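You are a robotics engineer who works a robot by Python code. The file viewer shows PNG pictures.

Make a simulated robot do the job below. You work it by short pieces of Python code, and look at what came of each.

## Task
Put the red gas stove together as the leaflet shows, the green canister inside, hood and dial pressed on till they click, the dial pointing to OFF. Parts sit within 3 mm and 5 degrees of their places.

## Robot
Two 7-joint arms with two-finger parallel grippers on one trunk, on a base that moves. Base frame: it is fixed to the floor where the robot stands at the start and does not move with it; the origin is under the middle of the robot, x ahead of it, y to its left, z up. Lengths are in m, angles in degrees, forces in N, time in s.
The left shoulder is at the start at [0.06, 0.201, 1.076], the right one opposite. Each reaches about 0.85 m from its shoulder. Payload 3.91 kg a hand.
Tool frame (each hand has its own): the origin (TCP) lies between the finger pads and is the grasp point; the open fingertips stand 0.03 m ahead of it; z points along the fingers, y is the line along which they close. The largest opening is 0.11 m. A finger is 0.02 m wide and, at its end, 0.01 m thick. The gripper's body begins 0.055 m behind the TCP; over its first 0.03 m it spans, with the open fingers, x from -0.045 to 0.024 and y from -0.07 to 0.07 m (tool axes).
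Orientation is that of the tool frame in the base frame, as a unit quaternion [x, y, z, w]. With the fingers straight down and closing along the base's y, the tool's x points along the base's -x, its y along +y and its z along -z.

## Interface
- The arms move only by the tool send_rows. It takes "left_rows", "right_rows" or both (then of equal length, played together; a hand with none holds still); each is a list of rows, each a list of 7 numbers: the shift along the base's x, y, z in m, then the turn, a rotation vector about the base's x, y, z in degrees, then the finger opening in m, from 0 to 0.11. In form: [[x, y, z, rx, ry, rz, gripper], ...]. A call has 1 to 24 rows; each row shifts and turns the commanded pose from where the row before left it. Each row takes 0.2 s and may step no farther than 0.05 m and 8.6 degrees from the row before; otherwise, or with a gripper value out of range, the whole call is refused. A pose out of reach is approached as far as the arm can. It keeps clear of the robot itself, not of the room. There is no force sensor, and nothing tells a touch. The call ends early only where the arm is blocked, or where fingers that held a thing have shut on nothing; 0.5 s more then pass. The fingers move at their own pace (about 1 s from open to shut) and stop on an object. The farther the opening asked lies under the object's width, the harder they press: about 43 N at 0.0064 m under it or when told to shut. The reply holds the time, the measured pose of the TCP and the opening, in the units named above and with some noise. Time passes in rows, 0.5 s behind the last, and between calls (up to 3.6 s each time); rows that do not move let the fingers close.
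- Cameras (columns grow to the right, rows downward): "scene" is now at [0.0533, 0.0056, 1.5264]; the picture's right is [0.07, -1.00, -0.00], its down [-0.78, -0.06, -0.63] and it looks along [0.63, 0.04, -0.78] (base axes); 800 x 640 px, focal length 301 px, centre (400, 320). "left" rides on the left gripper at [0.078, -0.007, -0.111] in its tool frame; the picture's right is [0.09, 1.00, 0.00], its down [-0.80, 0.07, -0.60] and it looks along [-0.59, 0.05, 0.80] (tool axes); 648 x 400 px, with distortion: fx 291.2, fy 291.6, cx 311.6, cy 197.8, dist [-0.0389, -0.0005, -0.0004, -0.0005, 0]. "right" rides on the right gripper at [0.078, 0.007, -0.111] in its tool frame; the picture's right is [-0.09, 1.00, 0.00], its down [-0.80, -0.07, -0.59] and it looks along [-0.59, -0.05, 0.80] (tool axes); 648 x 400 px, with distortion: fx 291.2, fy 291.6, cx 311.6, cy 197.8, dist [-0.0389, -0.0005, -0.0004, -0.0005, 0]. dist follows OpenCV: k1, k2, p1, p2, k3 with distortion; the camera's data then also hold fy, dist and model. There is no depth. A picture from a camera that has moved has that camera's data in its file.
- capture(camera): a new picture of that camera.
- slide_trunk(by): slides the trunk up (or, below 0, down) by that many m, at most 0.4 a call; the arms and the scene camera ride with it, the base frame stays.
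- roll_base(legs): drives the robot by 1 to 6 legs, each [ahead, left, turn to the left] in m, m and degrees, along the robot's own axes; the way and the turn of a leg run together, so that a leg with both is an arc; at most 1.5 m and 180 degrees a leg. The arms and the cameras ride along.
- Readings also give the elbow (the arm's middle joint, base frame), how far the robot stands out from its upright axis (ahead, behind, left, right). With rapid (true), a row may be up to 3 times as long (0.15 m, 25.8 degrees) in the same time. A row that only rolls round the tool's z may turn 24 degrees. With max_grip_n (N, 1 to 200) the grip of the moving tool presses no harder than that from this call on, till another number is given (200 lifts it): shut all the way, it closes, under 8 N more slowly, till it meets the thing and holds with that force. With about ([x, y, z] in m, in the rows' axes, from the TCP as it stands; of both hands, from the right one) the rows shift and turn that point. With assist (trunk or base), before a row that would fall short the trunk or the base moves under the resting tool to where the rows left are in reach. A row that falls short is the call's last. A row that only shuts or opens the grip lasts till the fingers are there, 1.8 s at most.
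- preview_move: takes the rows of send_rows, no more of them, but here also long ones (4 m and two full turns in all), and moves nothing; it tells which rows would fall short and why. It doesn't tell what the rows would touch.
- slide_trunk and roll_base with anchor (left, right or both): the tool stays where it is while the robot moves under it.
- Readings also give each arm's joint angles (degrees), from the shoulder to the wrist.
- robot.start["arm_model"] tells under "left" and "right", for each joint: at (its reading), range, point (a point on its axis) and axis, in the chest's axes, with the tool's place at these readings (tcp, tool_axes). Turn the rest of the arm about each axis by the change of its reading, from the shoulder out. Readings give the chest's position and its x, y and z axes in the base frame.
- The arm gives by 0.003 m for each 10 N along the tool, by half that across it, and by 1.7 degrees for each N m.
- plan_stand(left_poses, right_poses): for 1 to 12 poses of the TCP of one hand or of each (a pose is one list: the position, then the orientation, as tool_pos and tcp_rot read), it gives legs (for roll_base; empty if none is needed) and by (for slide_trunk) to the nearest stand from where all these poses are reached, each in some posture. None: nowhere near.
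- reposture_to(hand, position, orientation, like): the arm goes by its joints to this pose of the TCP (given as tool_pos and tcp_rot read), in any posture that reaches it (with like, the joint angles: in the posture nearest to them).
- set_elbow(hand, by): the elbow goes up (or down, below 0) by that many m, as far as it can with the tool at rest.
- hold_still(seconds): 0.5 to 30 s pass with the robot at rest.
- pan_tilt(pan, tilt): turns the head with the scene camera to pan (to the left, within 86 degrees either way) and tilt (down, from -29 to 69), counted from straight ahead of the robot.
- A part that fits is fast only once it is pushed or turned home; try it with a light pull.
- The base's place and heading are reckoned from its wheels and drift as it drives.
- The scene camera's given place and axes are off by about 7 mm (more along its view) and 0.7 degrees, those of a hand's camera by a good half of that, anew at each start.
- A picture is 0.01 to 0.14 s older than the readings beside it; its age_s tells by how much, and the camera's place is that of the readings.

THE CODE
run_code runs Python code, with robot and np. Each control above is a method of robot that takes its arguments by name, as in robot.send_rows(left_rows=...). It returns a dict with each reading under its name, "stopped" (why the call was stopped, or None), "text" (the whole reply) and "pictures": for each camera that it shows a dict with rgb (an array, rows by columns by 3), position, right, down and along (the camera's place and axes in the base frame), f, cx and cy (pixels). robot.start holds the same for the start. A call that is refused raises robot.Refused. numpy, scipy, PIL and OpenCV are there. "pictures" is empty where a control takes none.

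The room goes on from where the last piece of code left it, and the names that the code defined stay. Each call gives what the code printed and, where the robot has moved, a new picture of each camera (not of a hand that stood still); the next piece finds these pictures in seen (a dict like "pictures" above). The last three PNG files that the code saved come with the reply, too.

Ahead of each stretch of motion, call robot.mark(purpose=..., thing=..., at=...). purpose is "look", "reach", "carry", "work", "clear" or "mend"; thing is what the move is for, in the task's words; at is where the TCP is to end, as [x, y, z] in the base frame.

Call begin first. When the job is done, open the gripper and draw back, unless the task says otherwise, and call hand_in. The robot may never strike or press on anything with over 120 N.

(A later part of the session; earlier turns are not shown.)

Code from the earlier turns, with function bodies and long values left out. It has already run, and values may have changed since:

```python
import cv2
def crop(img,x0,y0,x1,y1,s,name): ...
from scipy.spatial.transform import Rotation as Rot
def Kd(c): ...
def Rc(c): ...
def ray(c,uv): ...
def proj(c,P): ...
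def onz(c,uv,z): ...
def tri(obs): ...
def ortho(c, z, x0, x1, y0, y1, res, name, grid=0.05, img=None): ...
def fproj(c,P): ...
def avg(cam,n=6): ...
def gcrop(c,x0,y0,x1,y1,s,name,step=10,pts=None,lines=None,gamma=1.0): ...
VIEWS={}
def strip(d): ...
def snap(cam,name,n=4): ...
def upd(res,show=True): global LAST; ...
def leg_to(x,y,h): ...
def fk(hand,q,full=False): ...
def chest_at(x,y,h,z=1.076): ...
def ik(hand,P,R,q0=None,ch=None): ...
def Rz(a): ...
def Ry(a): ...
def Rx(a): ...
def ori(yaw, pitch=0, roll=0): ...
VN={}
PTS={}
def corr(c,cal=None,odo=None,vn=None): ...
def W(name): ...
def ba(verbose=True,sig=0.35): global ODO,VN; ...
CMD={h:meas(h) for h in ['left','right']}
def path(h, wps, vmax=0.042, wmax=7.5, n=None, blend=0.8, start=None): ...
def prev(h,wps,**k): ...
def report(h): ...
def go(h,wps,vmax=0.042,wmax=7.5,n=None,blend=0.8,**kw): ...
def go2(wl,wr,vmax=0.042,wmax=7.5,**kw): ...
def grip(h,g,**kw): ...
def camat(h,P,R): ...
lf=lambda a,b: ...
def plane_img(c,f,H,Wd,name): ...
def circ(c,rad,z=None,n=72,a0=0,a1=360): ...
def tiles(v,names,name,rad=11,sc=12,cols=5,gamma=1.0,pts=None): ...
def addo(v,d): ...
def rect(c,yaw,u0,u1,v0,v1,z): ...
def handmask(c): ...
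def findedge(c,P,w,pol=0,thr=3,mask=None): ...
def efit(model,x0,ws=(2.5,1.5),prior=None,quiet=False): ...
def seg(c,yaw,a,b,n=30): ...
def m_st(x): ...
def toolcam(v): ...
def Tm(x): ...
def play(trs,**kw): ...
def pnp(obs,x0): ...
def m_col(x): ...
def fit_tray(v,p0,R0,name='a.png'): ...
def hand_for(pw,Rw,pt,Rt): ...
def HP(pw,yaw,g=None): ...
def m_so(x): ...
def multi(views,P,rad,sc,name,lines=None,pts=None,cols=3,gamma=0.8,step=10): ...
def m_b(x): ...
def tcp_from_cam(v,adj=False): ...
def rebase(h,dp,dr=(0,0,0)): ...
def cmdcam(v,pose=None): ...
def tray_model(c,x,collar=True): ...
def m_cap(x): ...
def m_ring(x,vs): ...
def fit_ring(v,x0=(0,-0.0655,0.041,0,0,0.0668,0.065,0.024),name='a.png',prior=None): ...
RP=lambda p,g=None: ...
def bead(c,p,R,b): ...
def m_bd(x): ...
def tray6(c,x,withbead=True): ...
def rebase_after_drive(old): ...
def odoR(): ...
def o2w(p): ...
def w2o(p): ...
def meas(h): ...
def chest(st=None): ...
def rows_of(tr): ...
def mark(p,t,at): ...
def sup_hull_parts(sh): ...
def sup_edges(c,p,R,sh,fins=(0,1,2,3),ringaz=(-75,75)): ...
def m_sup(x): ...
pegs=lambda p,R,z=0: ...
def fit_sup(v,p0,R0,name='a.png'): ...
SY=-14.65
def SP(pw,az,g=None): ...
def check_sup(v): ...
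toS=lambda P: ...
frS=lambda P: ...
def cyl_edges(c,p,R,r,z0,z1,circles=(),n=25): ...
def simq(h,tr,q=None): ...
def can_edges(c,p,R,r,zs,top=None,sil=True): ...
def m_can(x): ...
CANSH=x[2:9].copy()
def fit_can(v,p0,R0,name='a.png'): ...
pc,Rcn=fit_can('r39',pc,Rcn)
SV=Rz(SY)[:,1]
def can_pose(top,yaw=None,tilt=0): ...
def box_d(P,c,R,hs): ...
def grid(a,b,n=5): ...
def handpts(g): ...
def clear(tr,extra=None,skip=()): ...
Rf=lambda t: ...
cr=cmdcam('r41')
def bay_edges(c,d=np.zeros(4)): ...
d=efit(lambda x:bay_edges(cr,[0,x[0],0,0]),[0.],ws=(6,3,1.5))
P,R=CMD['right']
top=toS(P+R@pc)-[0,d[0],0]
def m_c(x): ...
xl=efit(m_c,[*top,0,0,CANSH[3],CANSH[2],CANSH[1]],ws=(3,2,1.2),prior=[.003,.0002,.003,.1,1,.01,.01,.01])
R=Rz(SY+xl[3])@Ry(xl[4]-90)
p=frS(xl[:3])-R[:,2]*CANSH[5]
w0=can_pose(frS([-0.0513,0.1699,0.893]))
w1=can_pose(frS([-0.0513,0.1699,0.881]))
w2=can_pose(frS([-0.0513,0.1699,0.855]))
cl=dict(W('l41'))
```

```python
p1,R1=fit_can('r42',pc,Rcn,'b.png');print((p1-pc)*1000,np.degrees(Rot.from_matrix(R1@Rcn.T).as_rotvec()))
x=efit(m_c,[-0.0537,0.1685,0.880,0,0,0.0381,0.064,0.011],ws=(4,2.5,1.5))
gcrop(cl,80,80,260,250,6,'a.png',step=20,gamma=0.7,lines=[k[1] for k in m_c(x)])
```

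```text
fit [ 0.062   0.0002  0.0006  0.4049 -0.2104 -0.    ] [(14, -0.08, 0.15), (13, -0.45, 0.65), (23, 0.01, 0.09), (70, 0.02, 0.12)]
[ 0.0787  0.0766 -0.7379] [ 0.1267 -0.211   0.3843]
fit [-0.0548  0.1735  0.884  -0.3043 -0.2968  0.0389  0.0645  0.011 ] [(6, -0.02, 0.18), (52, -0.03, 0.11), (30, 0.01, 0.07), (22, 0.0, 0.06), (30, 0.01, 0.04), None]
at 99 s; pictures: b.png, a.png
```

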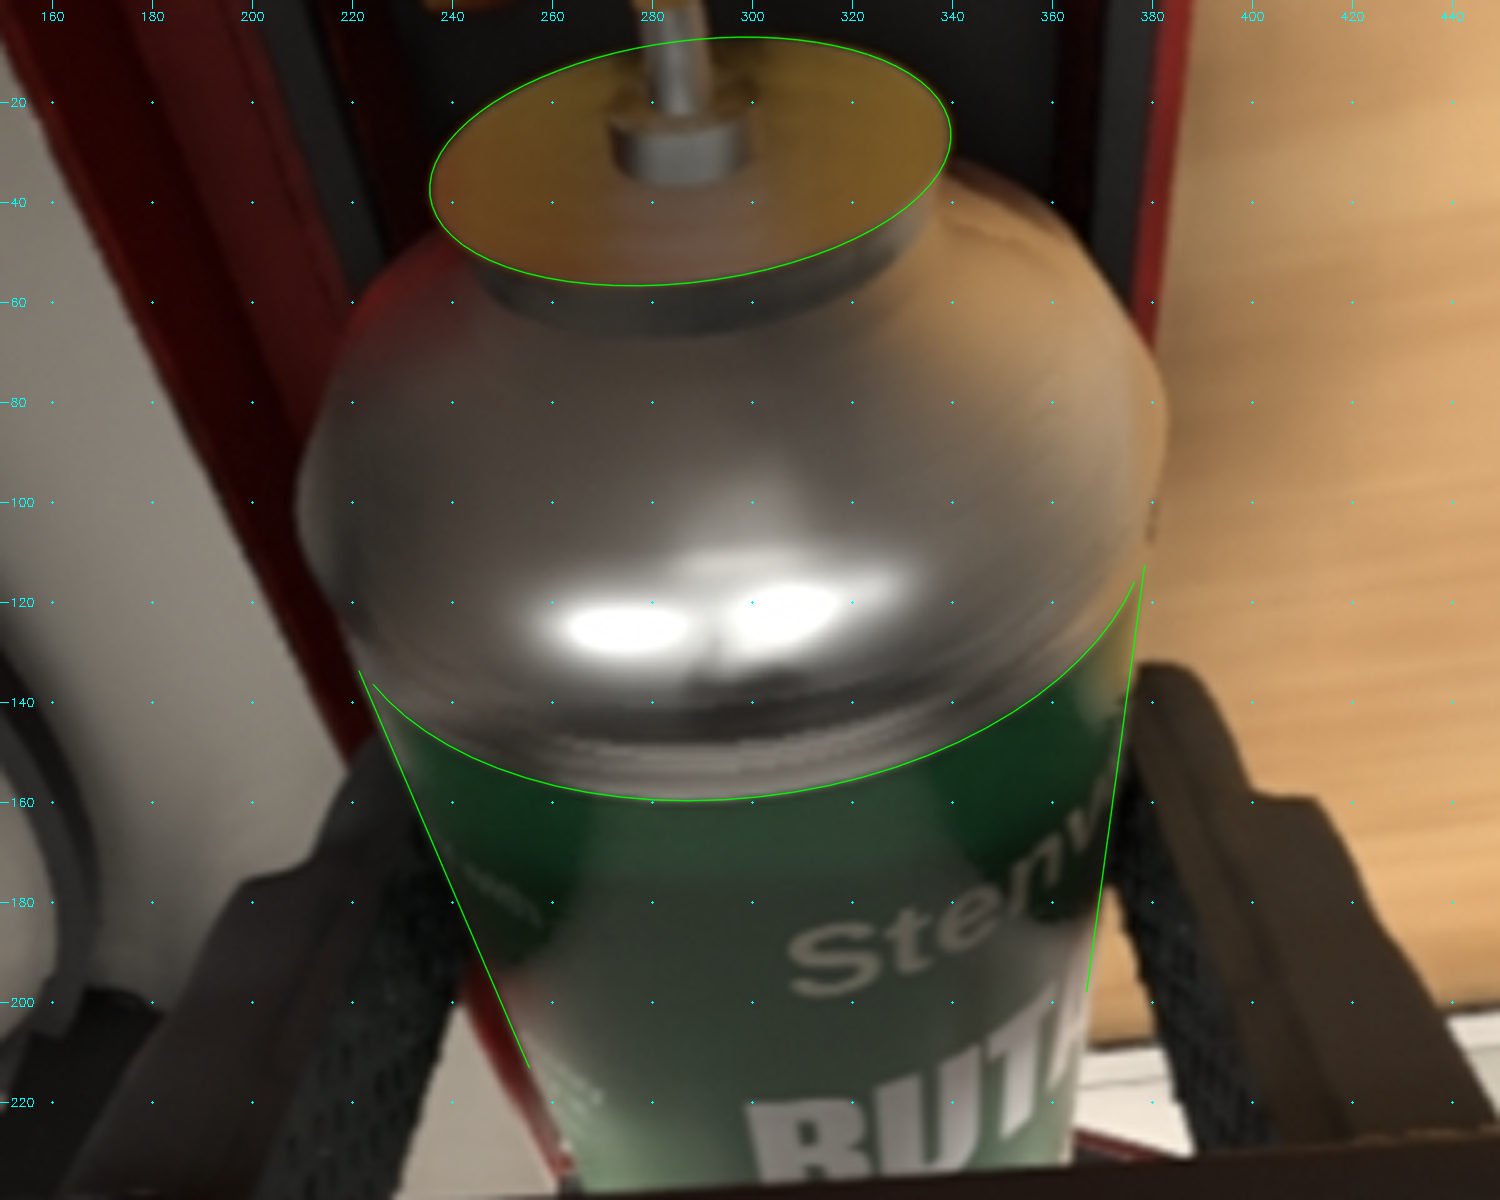

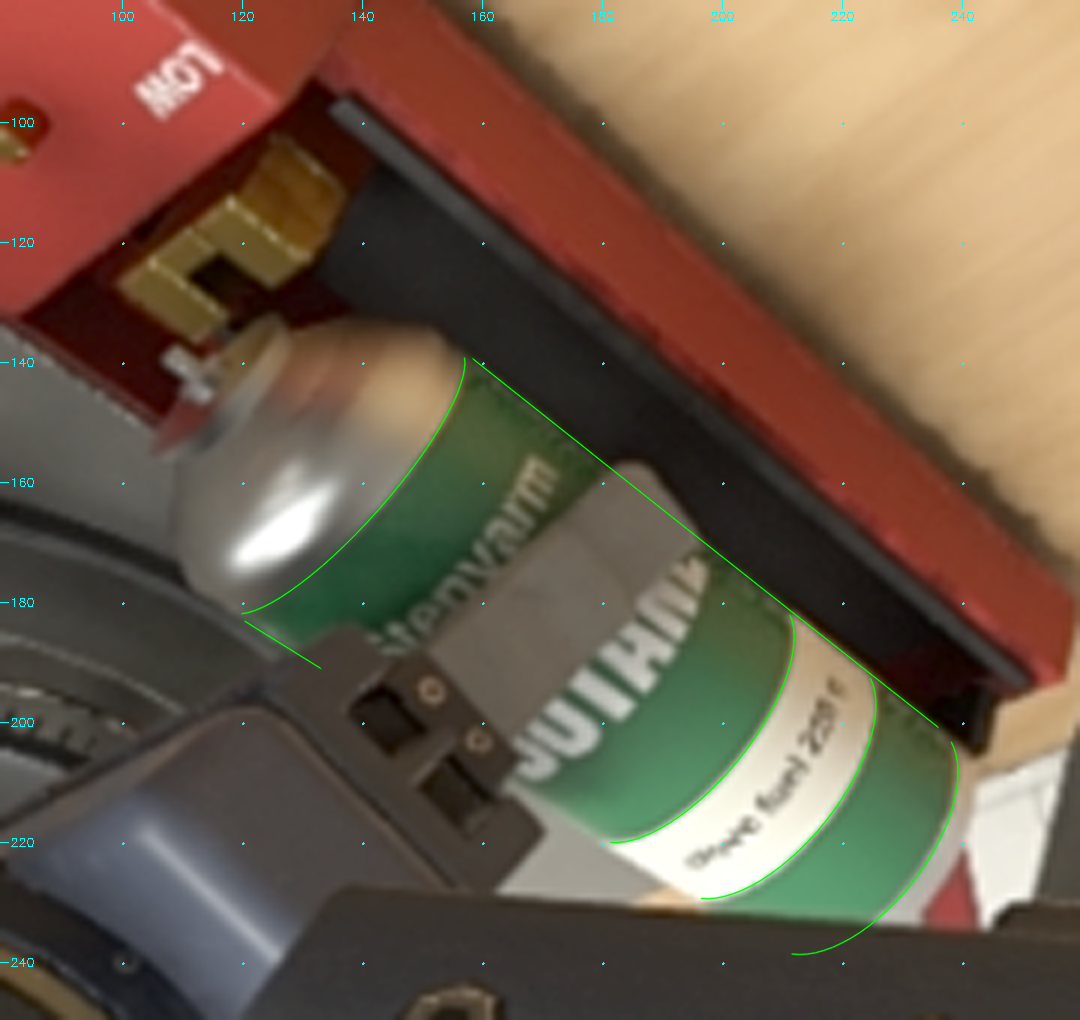

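```python
def shift(a,b,x0,y0,x1,y1):
    A=cv2.cvtColor(VIEWS[a]['rgb'].astype(np.uint8),cv2.COLOR_RGB2GRAY).astype(np.float32);B=cv2.cvtColor(VIEWS[b]['rgb'].astype(np.uint8),cv2.COLOR_RGB2GRAY).astype(np.float32)
    M=np.array([[1,0,x0],[0,1,y0]],np.float32)
    cc,M=cv2.findTransformECC(A[y0:y1,x0:x1],B,M,cv2.MOTION_TRANSLATION,(3,100,1e-5),None,1)
    return np.round(M[:,2]-[x0,y0],2),round(cc,3)
print(shift('l41','l42',40,40,135,110),shift('l41','l42',235,165,262,195))
x=efit(m_c,[-0.0537,0.1685,0.8797,0,0,0.0381,0.064,0.011],ws=(4,2.5,1.5),prior=[.01,.01,.0002,.5,.5,.01,.01,.01])
cr=cmdcam('r42')
d=efit(lambda d:bay_edges(cr,d),np.zeros(4),ws=(4,2),prior=[1e-5,.01,1e-4,1])
gcrop(cr,150,0,450,200,4,'a.png',step=20,gamma=0.6,lines=[k[1] for k in bay_edges(cr,d)])
```

```text
(array([-0.06, -0.01]), 0.999) (array([-0.  ,  0.01]), 0.998)
fit [-0.0528  0.1685  0.8798  0.1275 -0.5717  0.0375  0.0633  0.011 ] [(6, -0.77, 0.77), (53, 0.08, 0.11), (30, 0.01, 0.09), (22, -0.02, 0.1), (30, -0.0, 0.11), None]
fit [-0.      0.0015 -0.0016  0.0656] [(32, -0.04, 0.12), (14, 0.1, 0.11)]
at 99 s; pictures: a.png
```

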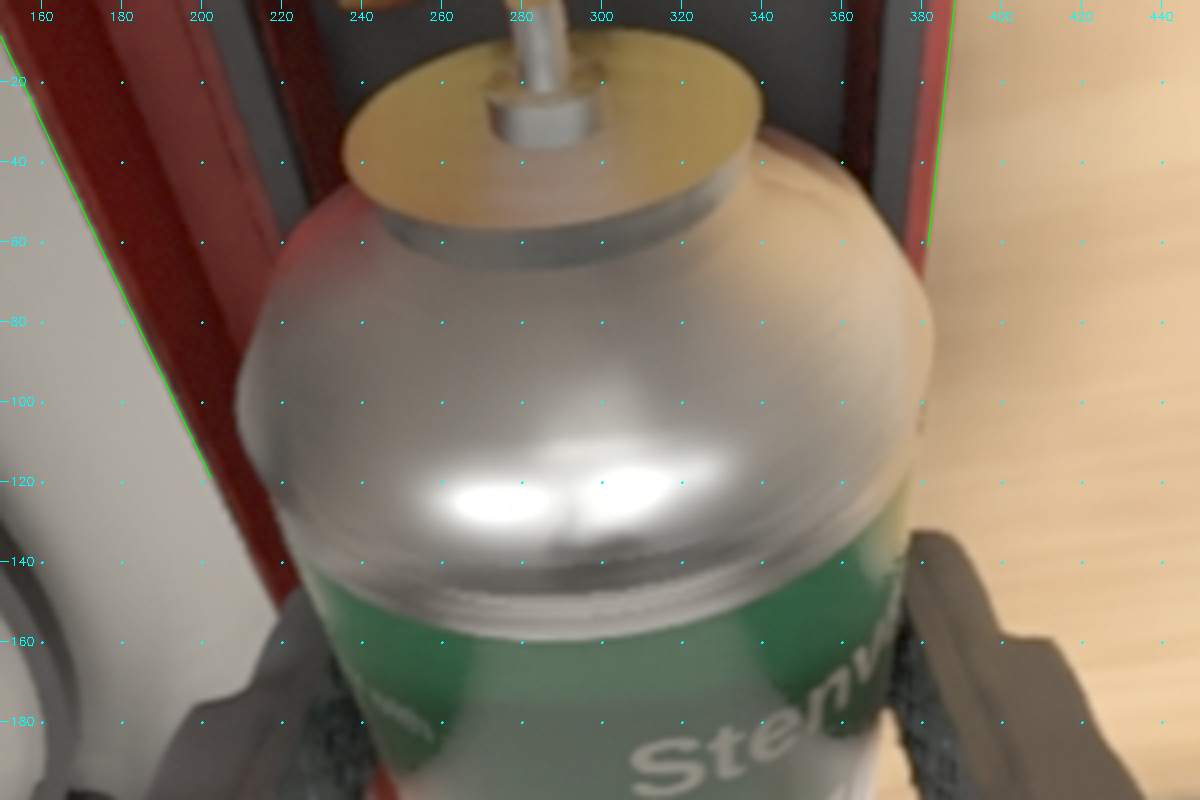

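```python
go('right',[can_pose(frS([-0.0513,0.1699,0.868]))],vmax=0.006)
e=meas('right')[0][2]-CMD['right'][0][2]
snap('right','r43',2);p1,R1=fit_can('r43',pc,Rcn,None);rv=np.degrees(Rot.from_matrix(R1@Rcn.T).as_rotvec());print((p1-pc)*1000,rv)
if e<0.0025 and abs(rv).max()<1.2:
    go('right',[can_pose(frS([-0.0513,0.1699,0.856]))],vmax=0.005)
snap('left','l43');snap('right','r43')
cl['rgb']=VIEWS['l43']['rgb']
gcrop(cl,40,40,280,250,5,'a.png',step=20,gamma=0.7)
```

```text
right pos [0.7184 0.2111 0.8875] err mm [-1.5  0.  -1.1] rot err [-0.26  0.01  0.09] gap 0.065 q [-43.6, 70.0, 10.9, 74.0, -45.7, 42.5, 49.6] chest z 1.0754 t 99.8
fit [0.062  0.0001 0.0007 0.3672 0.2593 0.0001] [(16, -0.35, 0.41), (10, 0.89, 0.89), (23, -0.23, 0.24), (70, 0.13, 0.19)]
[ 0.0494  0.0243 -0.6145] [ 0.0003 -0.4495 -0.0019]
right pos [0.7193 0.212  0.8768] err mm [-0.6  0.9  0.2] rot err [-0.26  0.01  0.09] gap 0.065 q [-43.7, 71.4, 10.3, 73.8, -46.1, 41.2, 50.1] chest z 1.0753 t 100.8
at 101 s; pictures: scene, right, a.png
```

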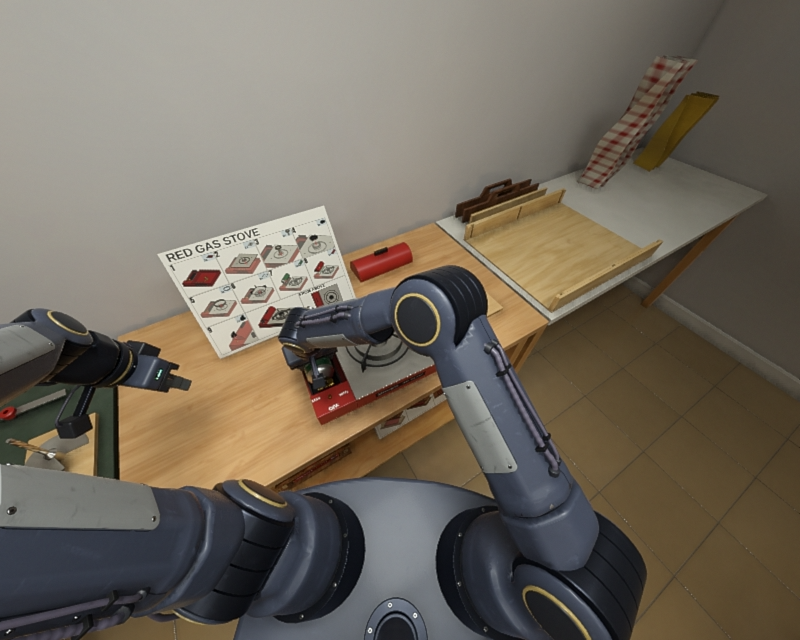

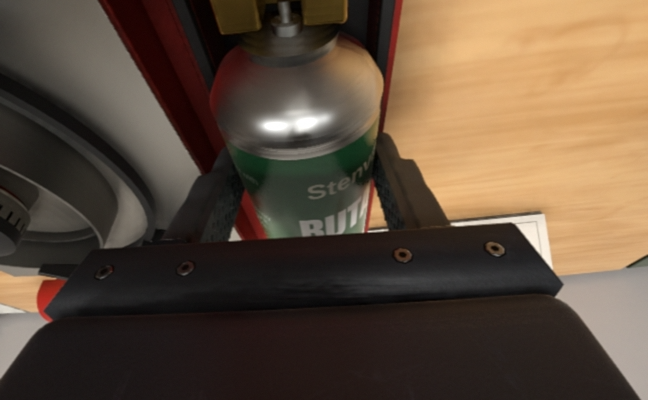

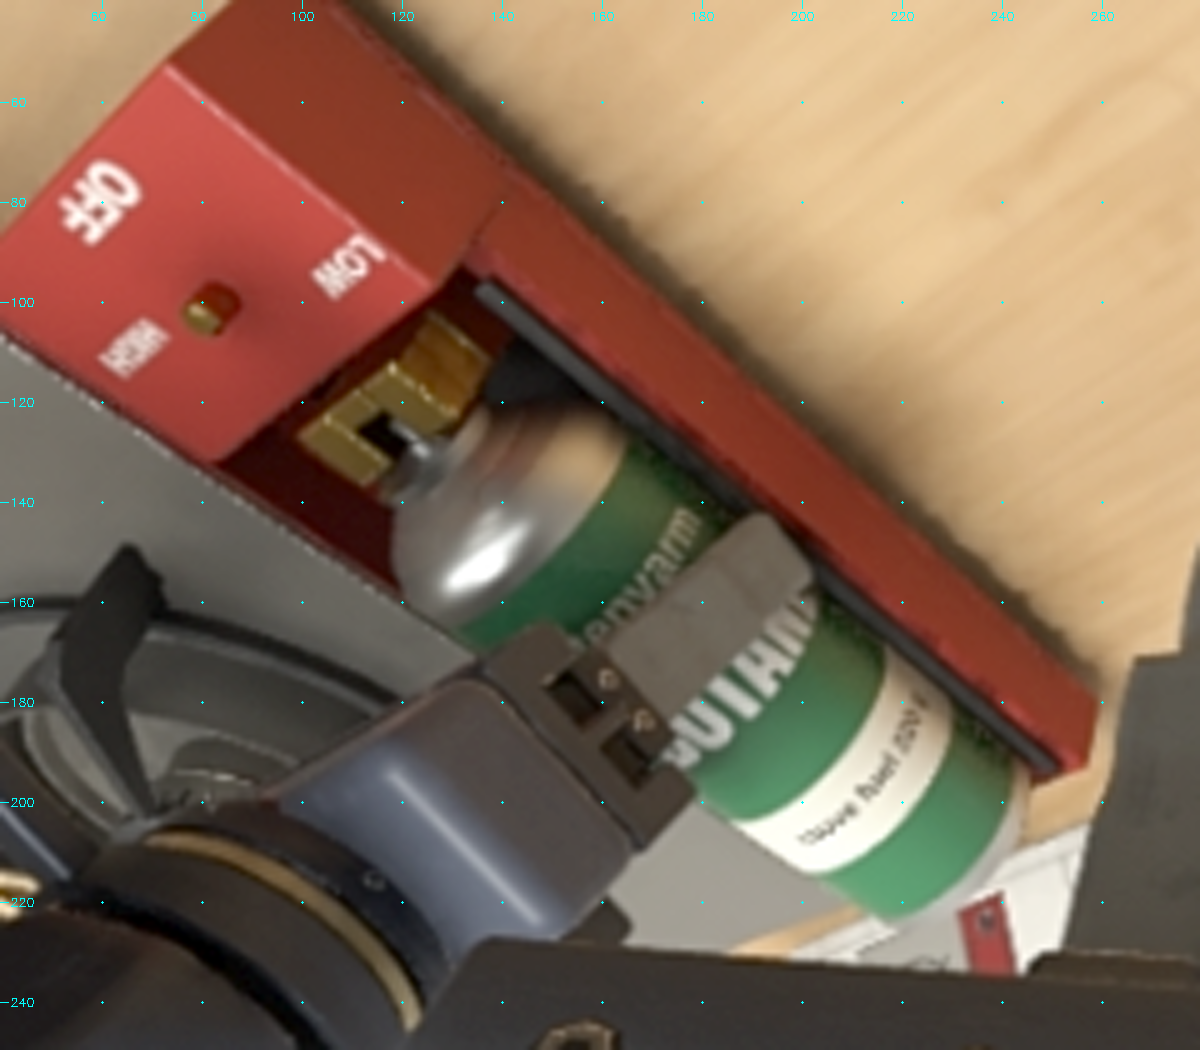

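```python
go('right',[can_pose(frS([-0.0513,0.1699,0.853]))],vmax=0.005,n=1)
mark('clear','green canister',CMD['right'][0]+[0,0,0.1])
grip('right',0.073)
snap('left','l44');snap('right','r44');snap('scene','s44')
cl['rgb']=VIEWS['l44']['rgb']
print(shift('l41','l44',40,40,135,110))
x=efit(m_c,[-0.0537,0.1685,0.847,0,0,0.0381,0.064,0.011],ws=(4,2.5,1.5),prior=[.01,.0002,.01,.5,.5,.01,.01,.01])
gcrop(cl,40,40,280,250,5,'a.png',step=20,gamma=0.7,lines=[k[1] for k in m_c(x)])
```

```text
right pos [0.7195 0.2126 0.8749] err mm [-0.4  1.5  1.3] rot err [-0.16 -0.11  0.11] gap 0.065 q [-43.6, 71.5, 10.2, 73.9, -46.1, 40.9, 50.2] chest z 1.0754 t 101.4
right pos [0.7193 0.2128 0.8748] err mm [-0.6  1.7  1.2] rot err [-0.05 -0.13  0.13] gap 0.0732 q [-43.5, 71.5, 10.3, 73.8, -46.0, 40.9, 50.1] chest z 1.0754 t 102.2
(array([-0.02,  0.13]), 0.997)
fit [-0.0515  0.1685  0.8377  4.6138 -7.4687  0.04    0.0631  0.0158] [(4, -0.97, 0.97), (53, 0.14, 0.48), (24, -0.02, 0.73), (28, 0.13, 0.28), (27, 0.16, 0.24), (12, -0.06, 0.31)]
at 102 s; pictures: scene, right, a.png
```

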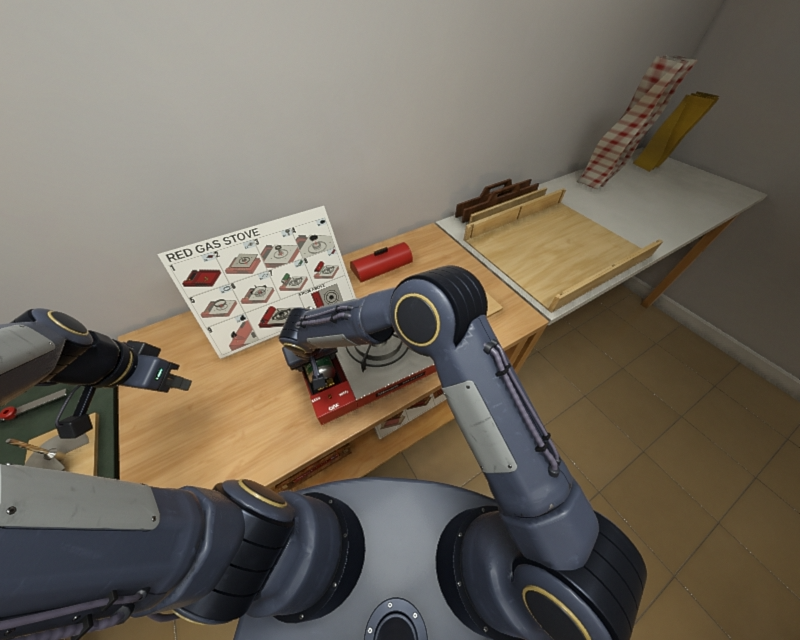

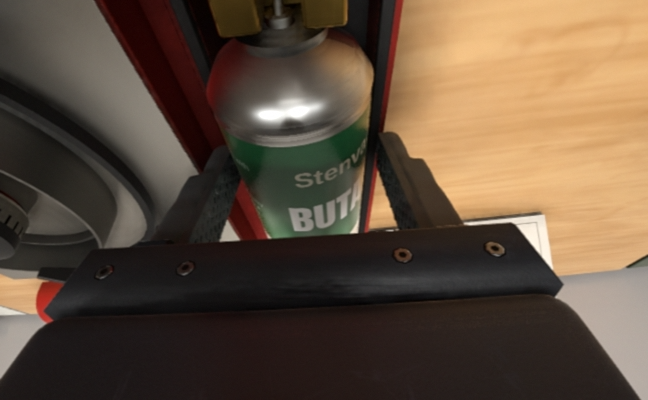

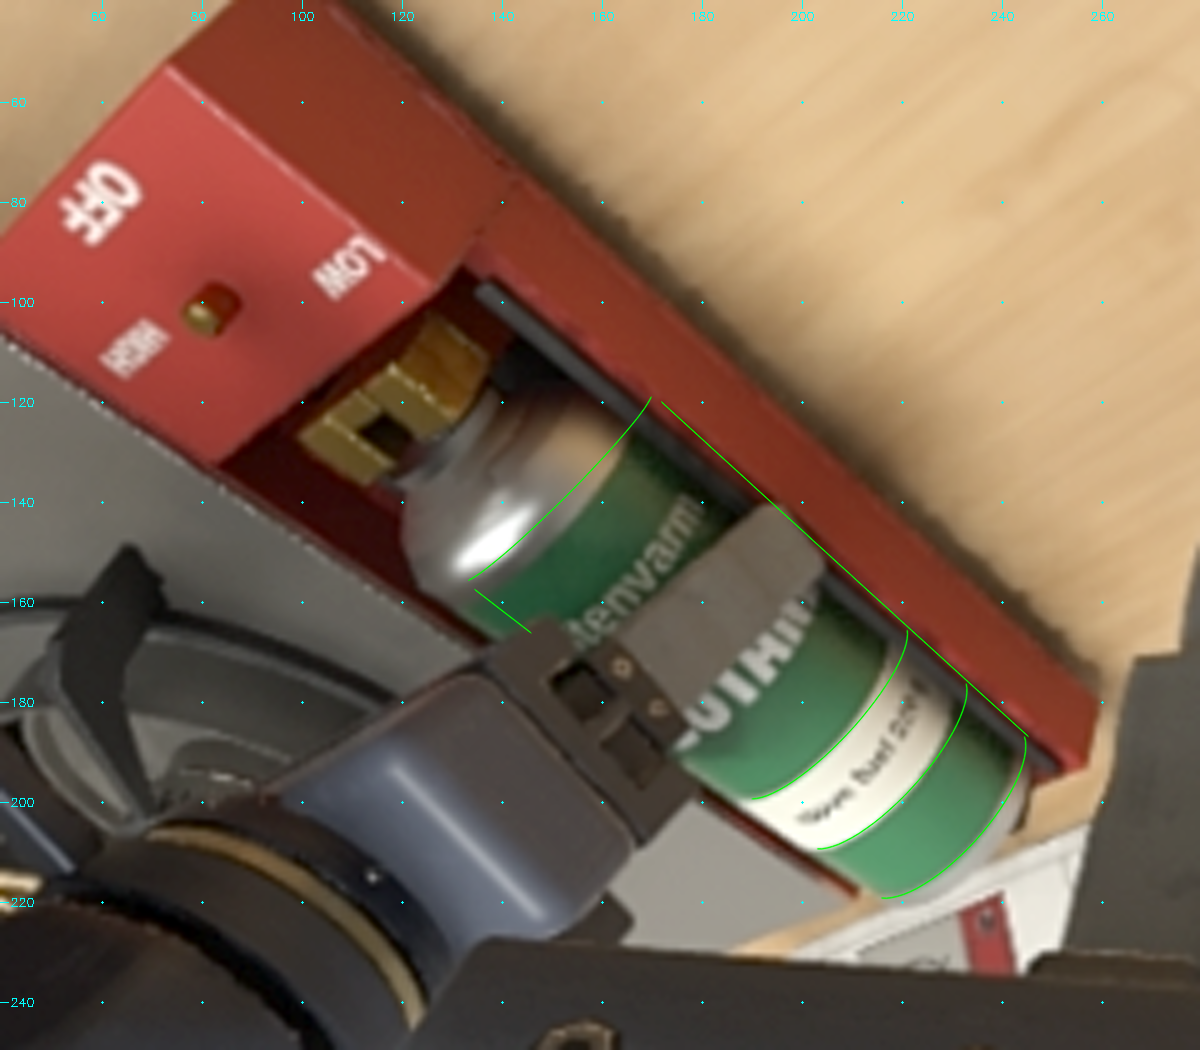

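```python
cr=cmdcam('r44')
d=efit(lambda d:bay_edges(cr,d),np.zeros(4),ws=(5,2),prior=[1e-5,.01,1e-3,1])
cr['position']=cr['position']-(Rz(SY)@np.array([0.002,d[1],d[2]]))
def m_c2(x):
    R=Rz(SY+x[3])@Ry(x[4]-90);p=frS(x[:3])-R[:,2]*CANSH[5]
    o=cyl_edges(cl,p,R,0.0326,0.012,0.147,[CANSH[4],0.0378,0.0636,x[5]],n=60)
    o2=cyl_edges(cr,p,R,0.0324,0.09,0.147,[CANSH[4]],n=60)
    return [(c,P[:-7]) for c,P in o[2:]]+[(cl,o[0][1][:20])]+o2[2:]
x=efit(m_c2,[-0.0545,0.167,0.847,0,0,0.011],ws=(5,2.5,1.5),prior=[.01,.01,.01,2,2,.01])
gcrop(cl,80,80,260,250,6,'a.png',step=20,gamma=0.7,lines=[k[1] for k in m_c2(x) if k[0] is cl])
R=Rz(SY+x[3])@Ry(x[4]-90)
gcrop(cr,170,0,430,240,5,'b.png',step=20,gamma=0.55,lines=[k[1] for k in m_c2(x) if k[0] is cr]+[circ([0,0,0],0.0169)@R.T+frS(x[:3])])
```

```text
fit [ 0.      0.0003 -0.0019  0.1272] [(37, -0.03, 0.11), (19, 0.0, 0.1)]
fit [-0.0554  0.1676  0.8461  3.575  -3.5502  0.013 ] [(17, -0.98, 1.05), (23, -0.23, 0.23), (23, 0.97, 0.97), (11, -0.05, 0.27), (20, -0.14, 0.17), (27, -0.03, 0.46)]
at 102 s; pictures: a.png, b.png
```

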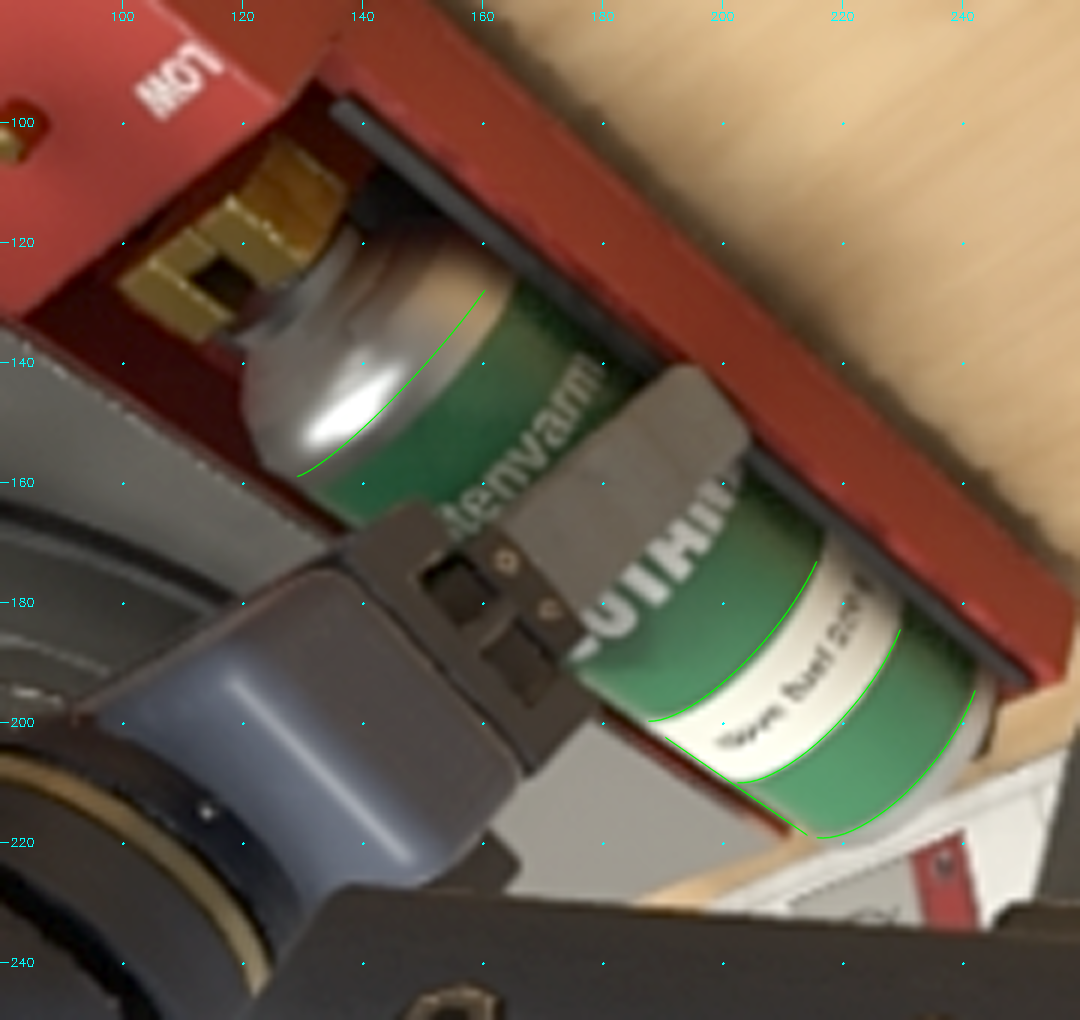

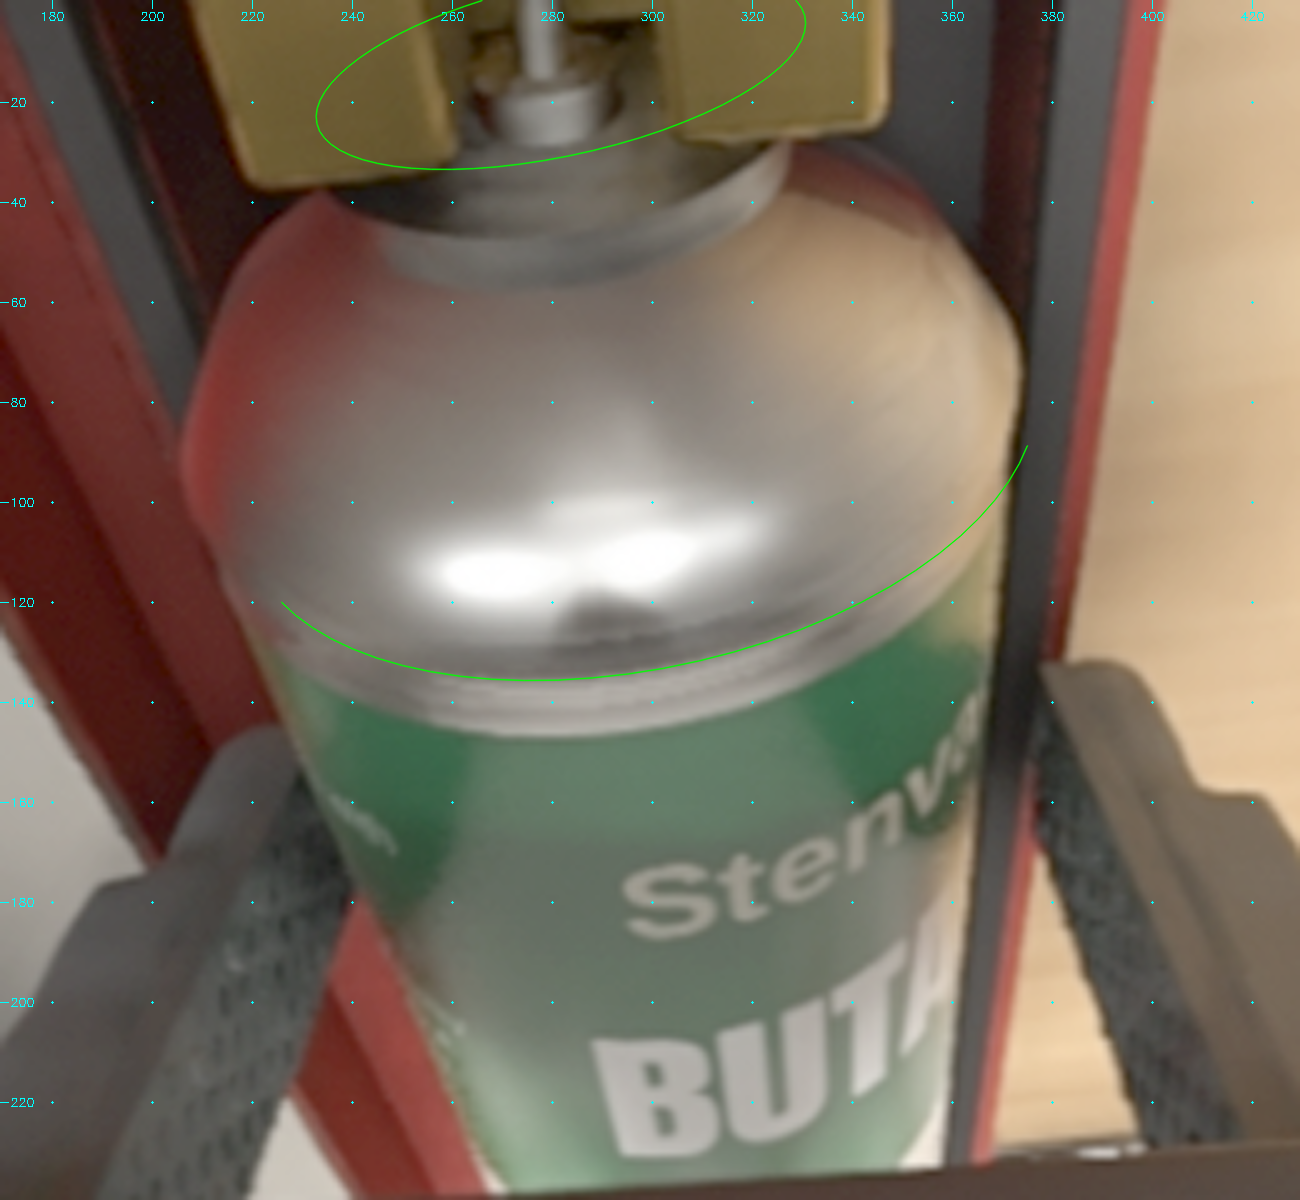

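```python
grn=lambda G:abs(G[...,1]-G[...,0])*2
def m_c2(x):
    R=Rz(SY+x[3])@Ry(x[4]-90);p=frS(x[:3])-R[:,2]*CANSH[5]
    o=cyl_edges(cl,p,R,0.0326,0.012,0.147,[CANSH[4],0.0378,0.0636,x[5]],n=60)
    o2=cyl_edges(cr,p,R,0.0324,0.09,0.147,[CANSH[4]],n=60)
    o3=cyl_edges(cr,p,R,0.0169,0.09,0.147,[CANSH[5]],n=60)
    return [(c,P[:-7]) for c,P in o[2:]]+[(cl,o[0][1][:20])]+o2[2:]+o3[2:]
for vl,vr,z0 in(('l43','r43',0.856),('l44','r44',0.85)):
    cl['rgb']=VIEWS[vl]['rgb'];cr=cmdcam(vr,can_pose(frS([-0.0513,0.1699,0.856]))[:2] if vr=='r43' else None)
    d=efit(lambda d:bay_edges(cr,d),np.zeros(4),ws=(5,2),prior=[1e-5,.01,1e-3,1])
    cr['position']=cr['position']-(Rz(SY)@np.array([0.0015,d[1],d[2]]))
    x=efit(m_c2,[-0.0525,0.1675,z0+0.001,0,0,0.011],ws=(4,2.5,1.5),prior=[.01,.01,.01,2,2,.01])
gcrop(cl,80,80,260,250,6,'a.png',step=20,gamma=0.7,lines=[k[1] for k in m_c2(x) if k[0] is cl])
gcrop(cr,170,0,430,240,5,'b.png',step=20,gamma=0.55,lines=[k[1] for k in m_c2(x) if k[0] is cr])
```

```text
fit [ 0.      0.0006 -0.0004  0.1803] [(38, -0.04, 0.15), (19, -0.01, 0.11)]
fit [-0.053   0.1694  0.8569  0.4701  0.0165  0.0098] [(22, 0.02, 0.36), (23, 0.07, 0.09), (23, -0.09, 0.16), (9, 0.0, 0.21), (19, -0.06, 0.28), (24, 0.08, 0.1), (29, -0.12, 0.23)]
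fit [ 0.      0.0003 -0.0019  0.1272] [(37, -0.03, 0.11), (19, 0.0, 0.1)]
fit [-0.0528  0.1671  0.8489  0.2037  0.1832  0.0032] [(22, -0.13, 0.35), (23, -0.05, 0.12), (23, -0.04, 0.19), (7, 0.05, 0.1), (20, -0.04, 0.09), (28, 0.03, 0.11), (27, 0.04, 0.21)]
at 102 s; pictures: a.png, b.png
```

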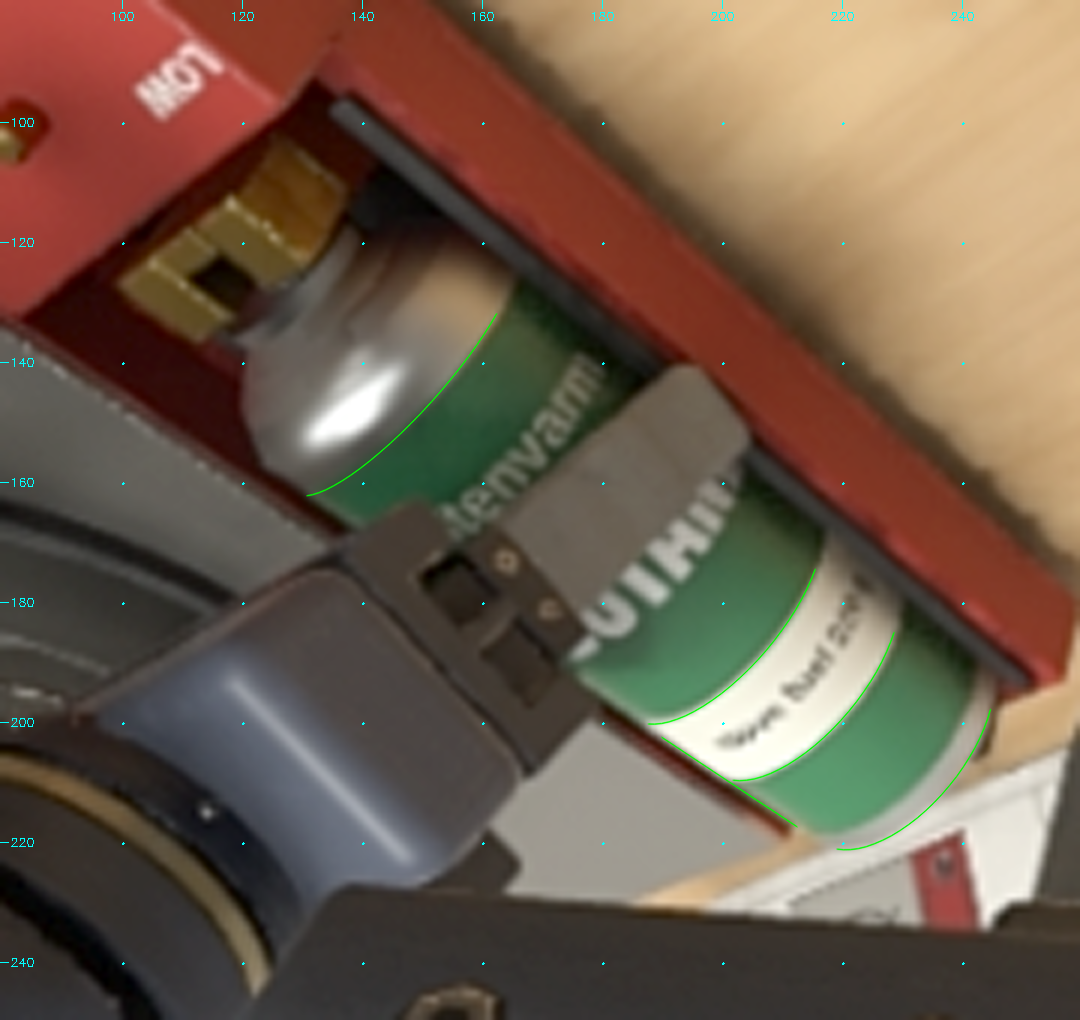

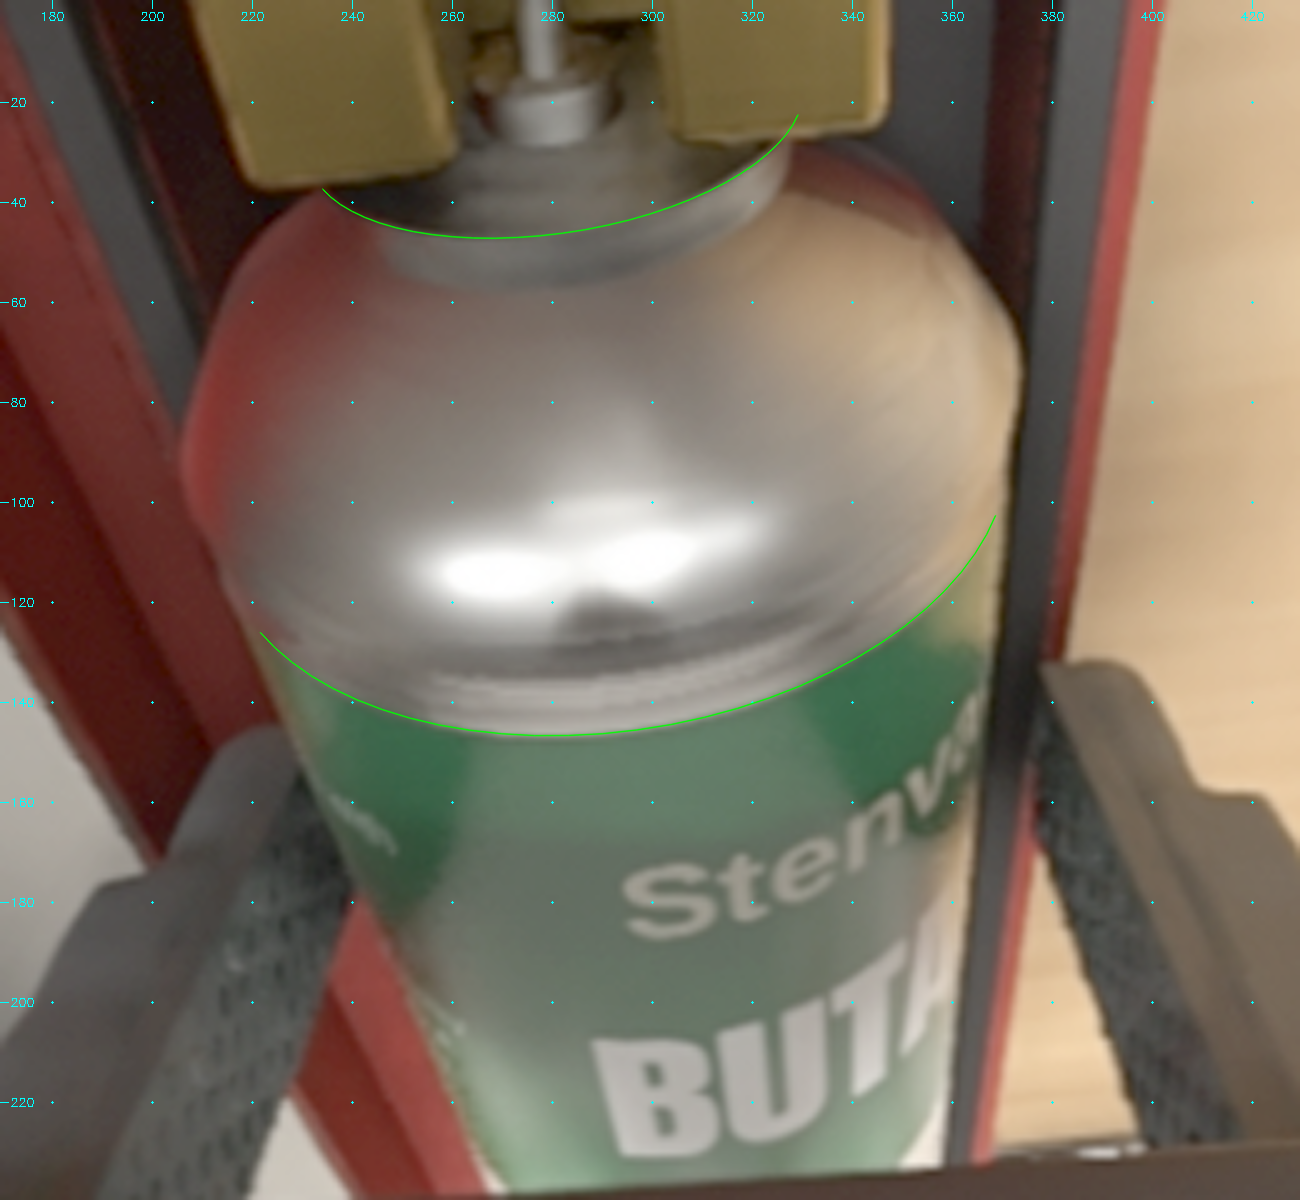

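```python
HP=np.array([0.955,-0.19,0.83])
for k in VIEWS:
    c=W(k);uv=fproj(c,HP)[0];dd=(HP-c['position'])@c['along'];H,Wd=c['rgb'].shape[:2]
    if dd>0.05 and 0<uv[0]<Wd and 0<uv[1]<H and (k[0]=='s' or handmask(c)[int(uv[1]),int(uv[0])]==0): print(k,uv.round(),round(dd,2),c['position'].round(2),VIEWS[k]['stand'],k in VN)
```

```text
s0 [468. 249.] 1.09 [ 0.05 -0.    1.52] 0 True
s1 [496. 280.] 0.99 [0.27 0.2  1.52] 1 True
l1 [ 85. 221.] 0.57 [0.62 0.3  1.26] 1 True
l2 [71. 89.] 0.41 [0.72 0.25 1.1 ] 1 False
s2 [495. 280.] 0.99 [0.27 0.2  1.52] 1 False
s3 [495. 280.] 0.99 [0.27 0.2  1.52] 1 False
s5 [495. 280.] 0.99 [0.27 0.2  1.52] 1 False
s9 [495. 280.] 0.99 [0.27 0.2  1.52] 1 False
s10 [495. 280.] 0.99 [0.27 0.2  1.52] 1 False
s11 [495. 280.] 0.99 [0.27 0.2  1.52] 1 True
s12 [495. 280.] 0.99 [0.27 0.2  1.52] 1 False
s14 [495. 280.] 0.99 [0.27 0.2  1.52] 1 False
s15 [495. 280.] 0.99 [0.27 0.2  1.52] 1 False
s16 [495. 280.] 0.99 [0.27 0.2  1.52] 1 False
s18 [495. 280.] 0.99 [0.27 0.2  1.52] 1 False
s20 [495. 280.] 0.99 [0.27 0.2  1.52] 1 False
s21 [495. 280.] 0.99 [0.27 0.2  1.52] 1 False
s24 [495. 280.] 0.99 [0.27 0.2  1.52] 1 False
s26 [495. 280.] 0.99 [0.27 0.2  1.52] 1 False
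r28 [ 96. 148.] 0.34 [ 0.67 -0.1   1.14] 1 False
s28 [495. 280.] 0.99 [0.27 0.2  1.52] 1 False
s29 [379. 257.] 1.06 [0.28 0.31 1.52] 2 True
s30 [380. 257.] 1.06 [0.28 0.31 1.52] 2 False
s33 [379. 257.] 1.06 [0.28 0.31 1.52] 2 False
s35 [379. 257.] 1.06 [0.28 0.31 1.52] 2 False
r36 [ 79. 183.] 0.3 [ 0.63 -0.18  1.05] 2 False
s36 [380. 257.] 1.06 [0.28 0.31 1.52] 2 False
r38 [  1. 259.] 0.22 [ 0.69 -0.26  1.02] 2 False
r39 [ 19. 266.] 0.24 [ 0.69 -0.26  1.03] 2 False
s41 [380. 257.] 1.06 [0.28 0.31 1.52] 2 False
s44 [380. 257.] 1.06 [0.28 0.31 1.52] 2 False
at 102 s; pictures: none, as the robot has not moved
```

```python
gcrop(W('r28'),0,60,230,260,6,'a.png',step=20,gamma=0.7)
gcrop(W('r36'),0,90,230,290,6,'b.png',step=20,gamma=0.7)
multi(['l1','l2','s1','s29'],HP,50,7,'c.png',cols=2,gamma=0.7)
```

```text
at 102 s; pictures: a.png, b.png, c.png
```

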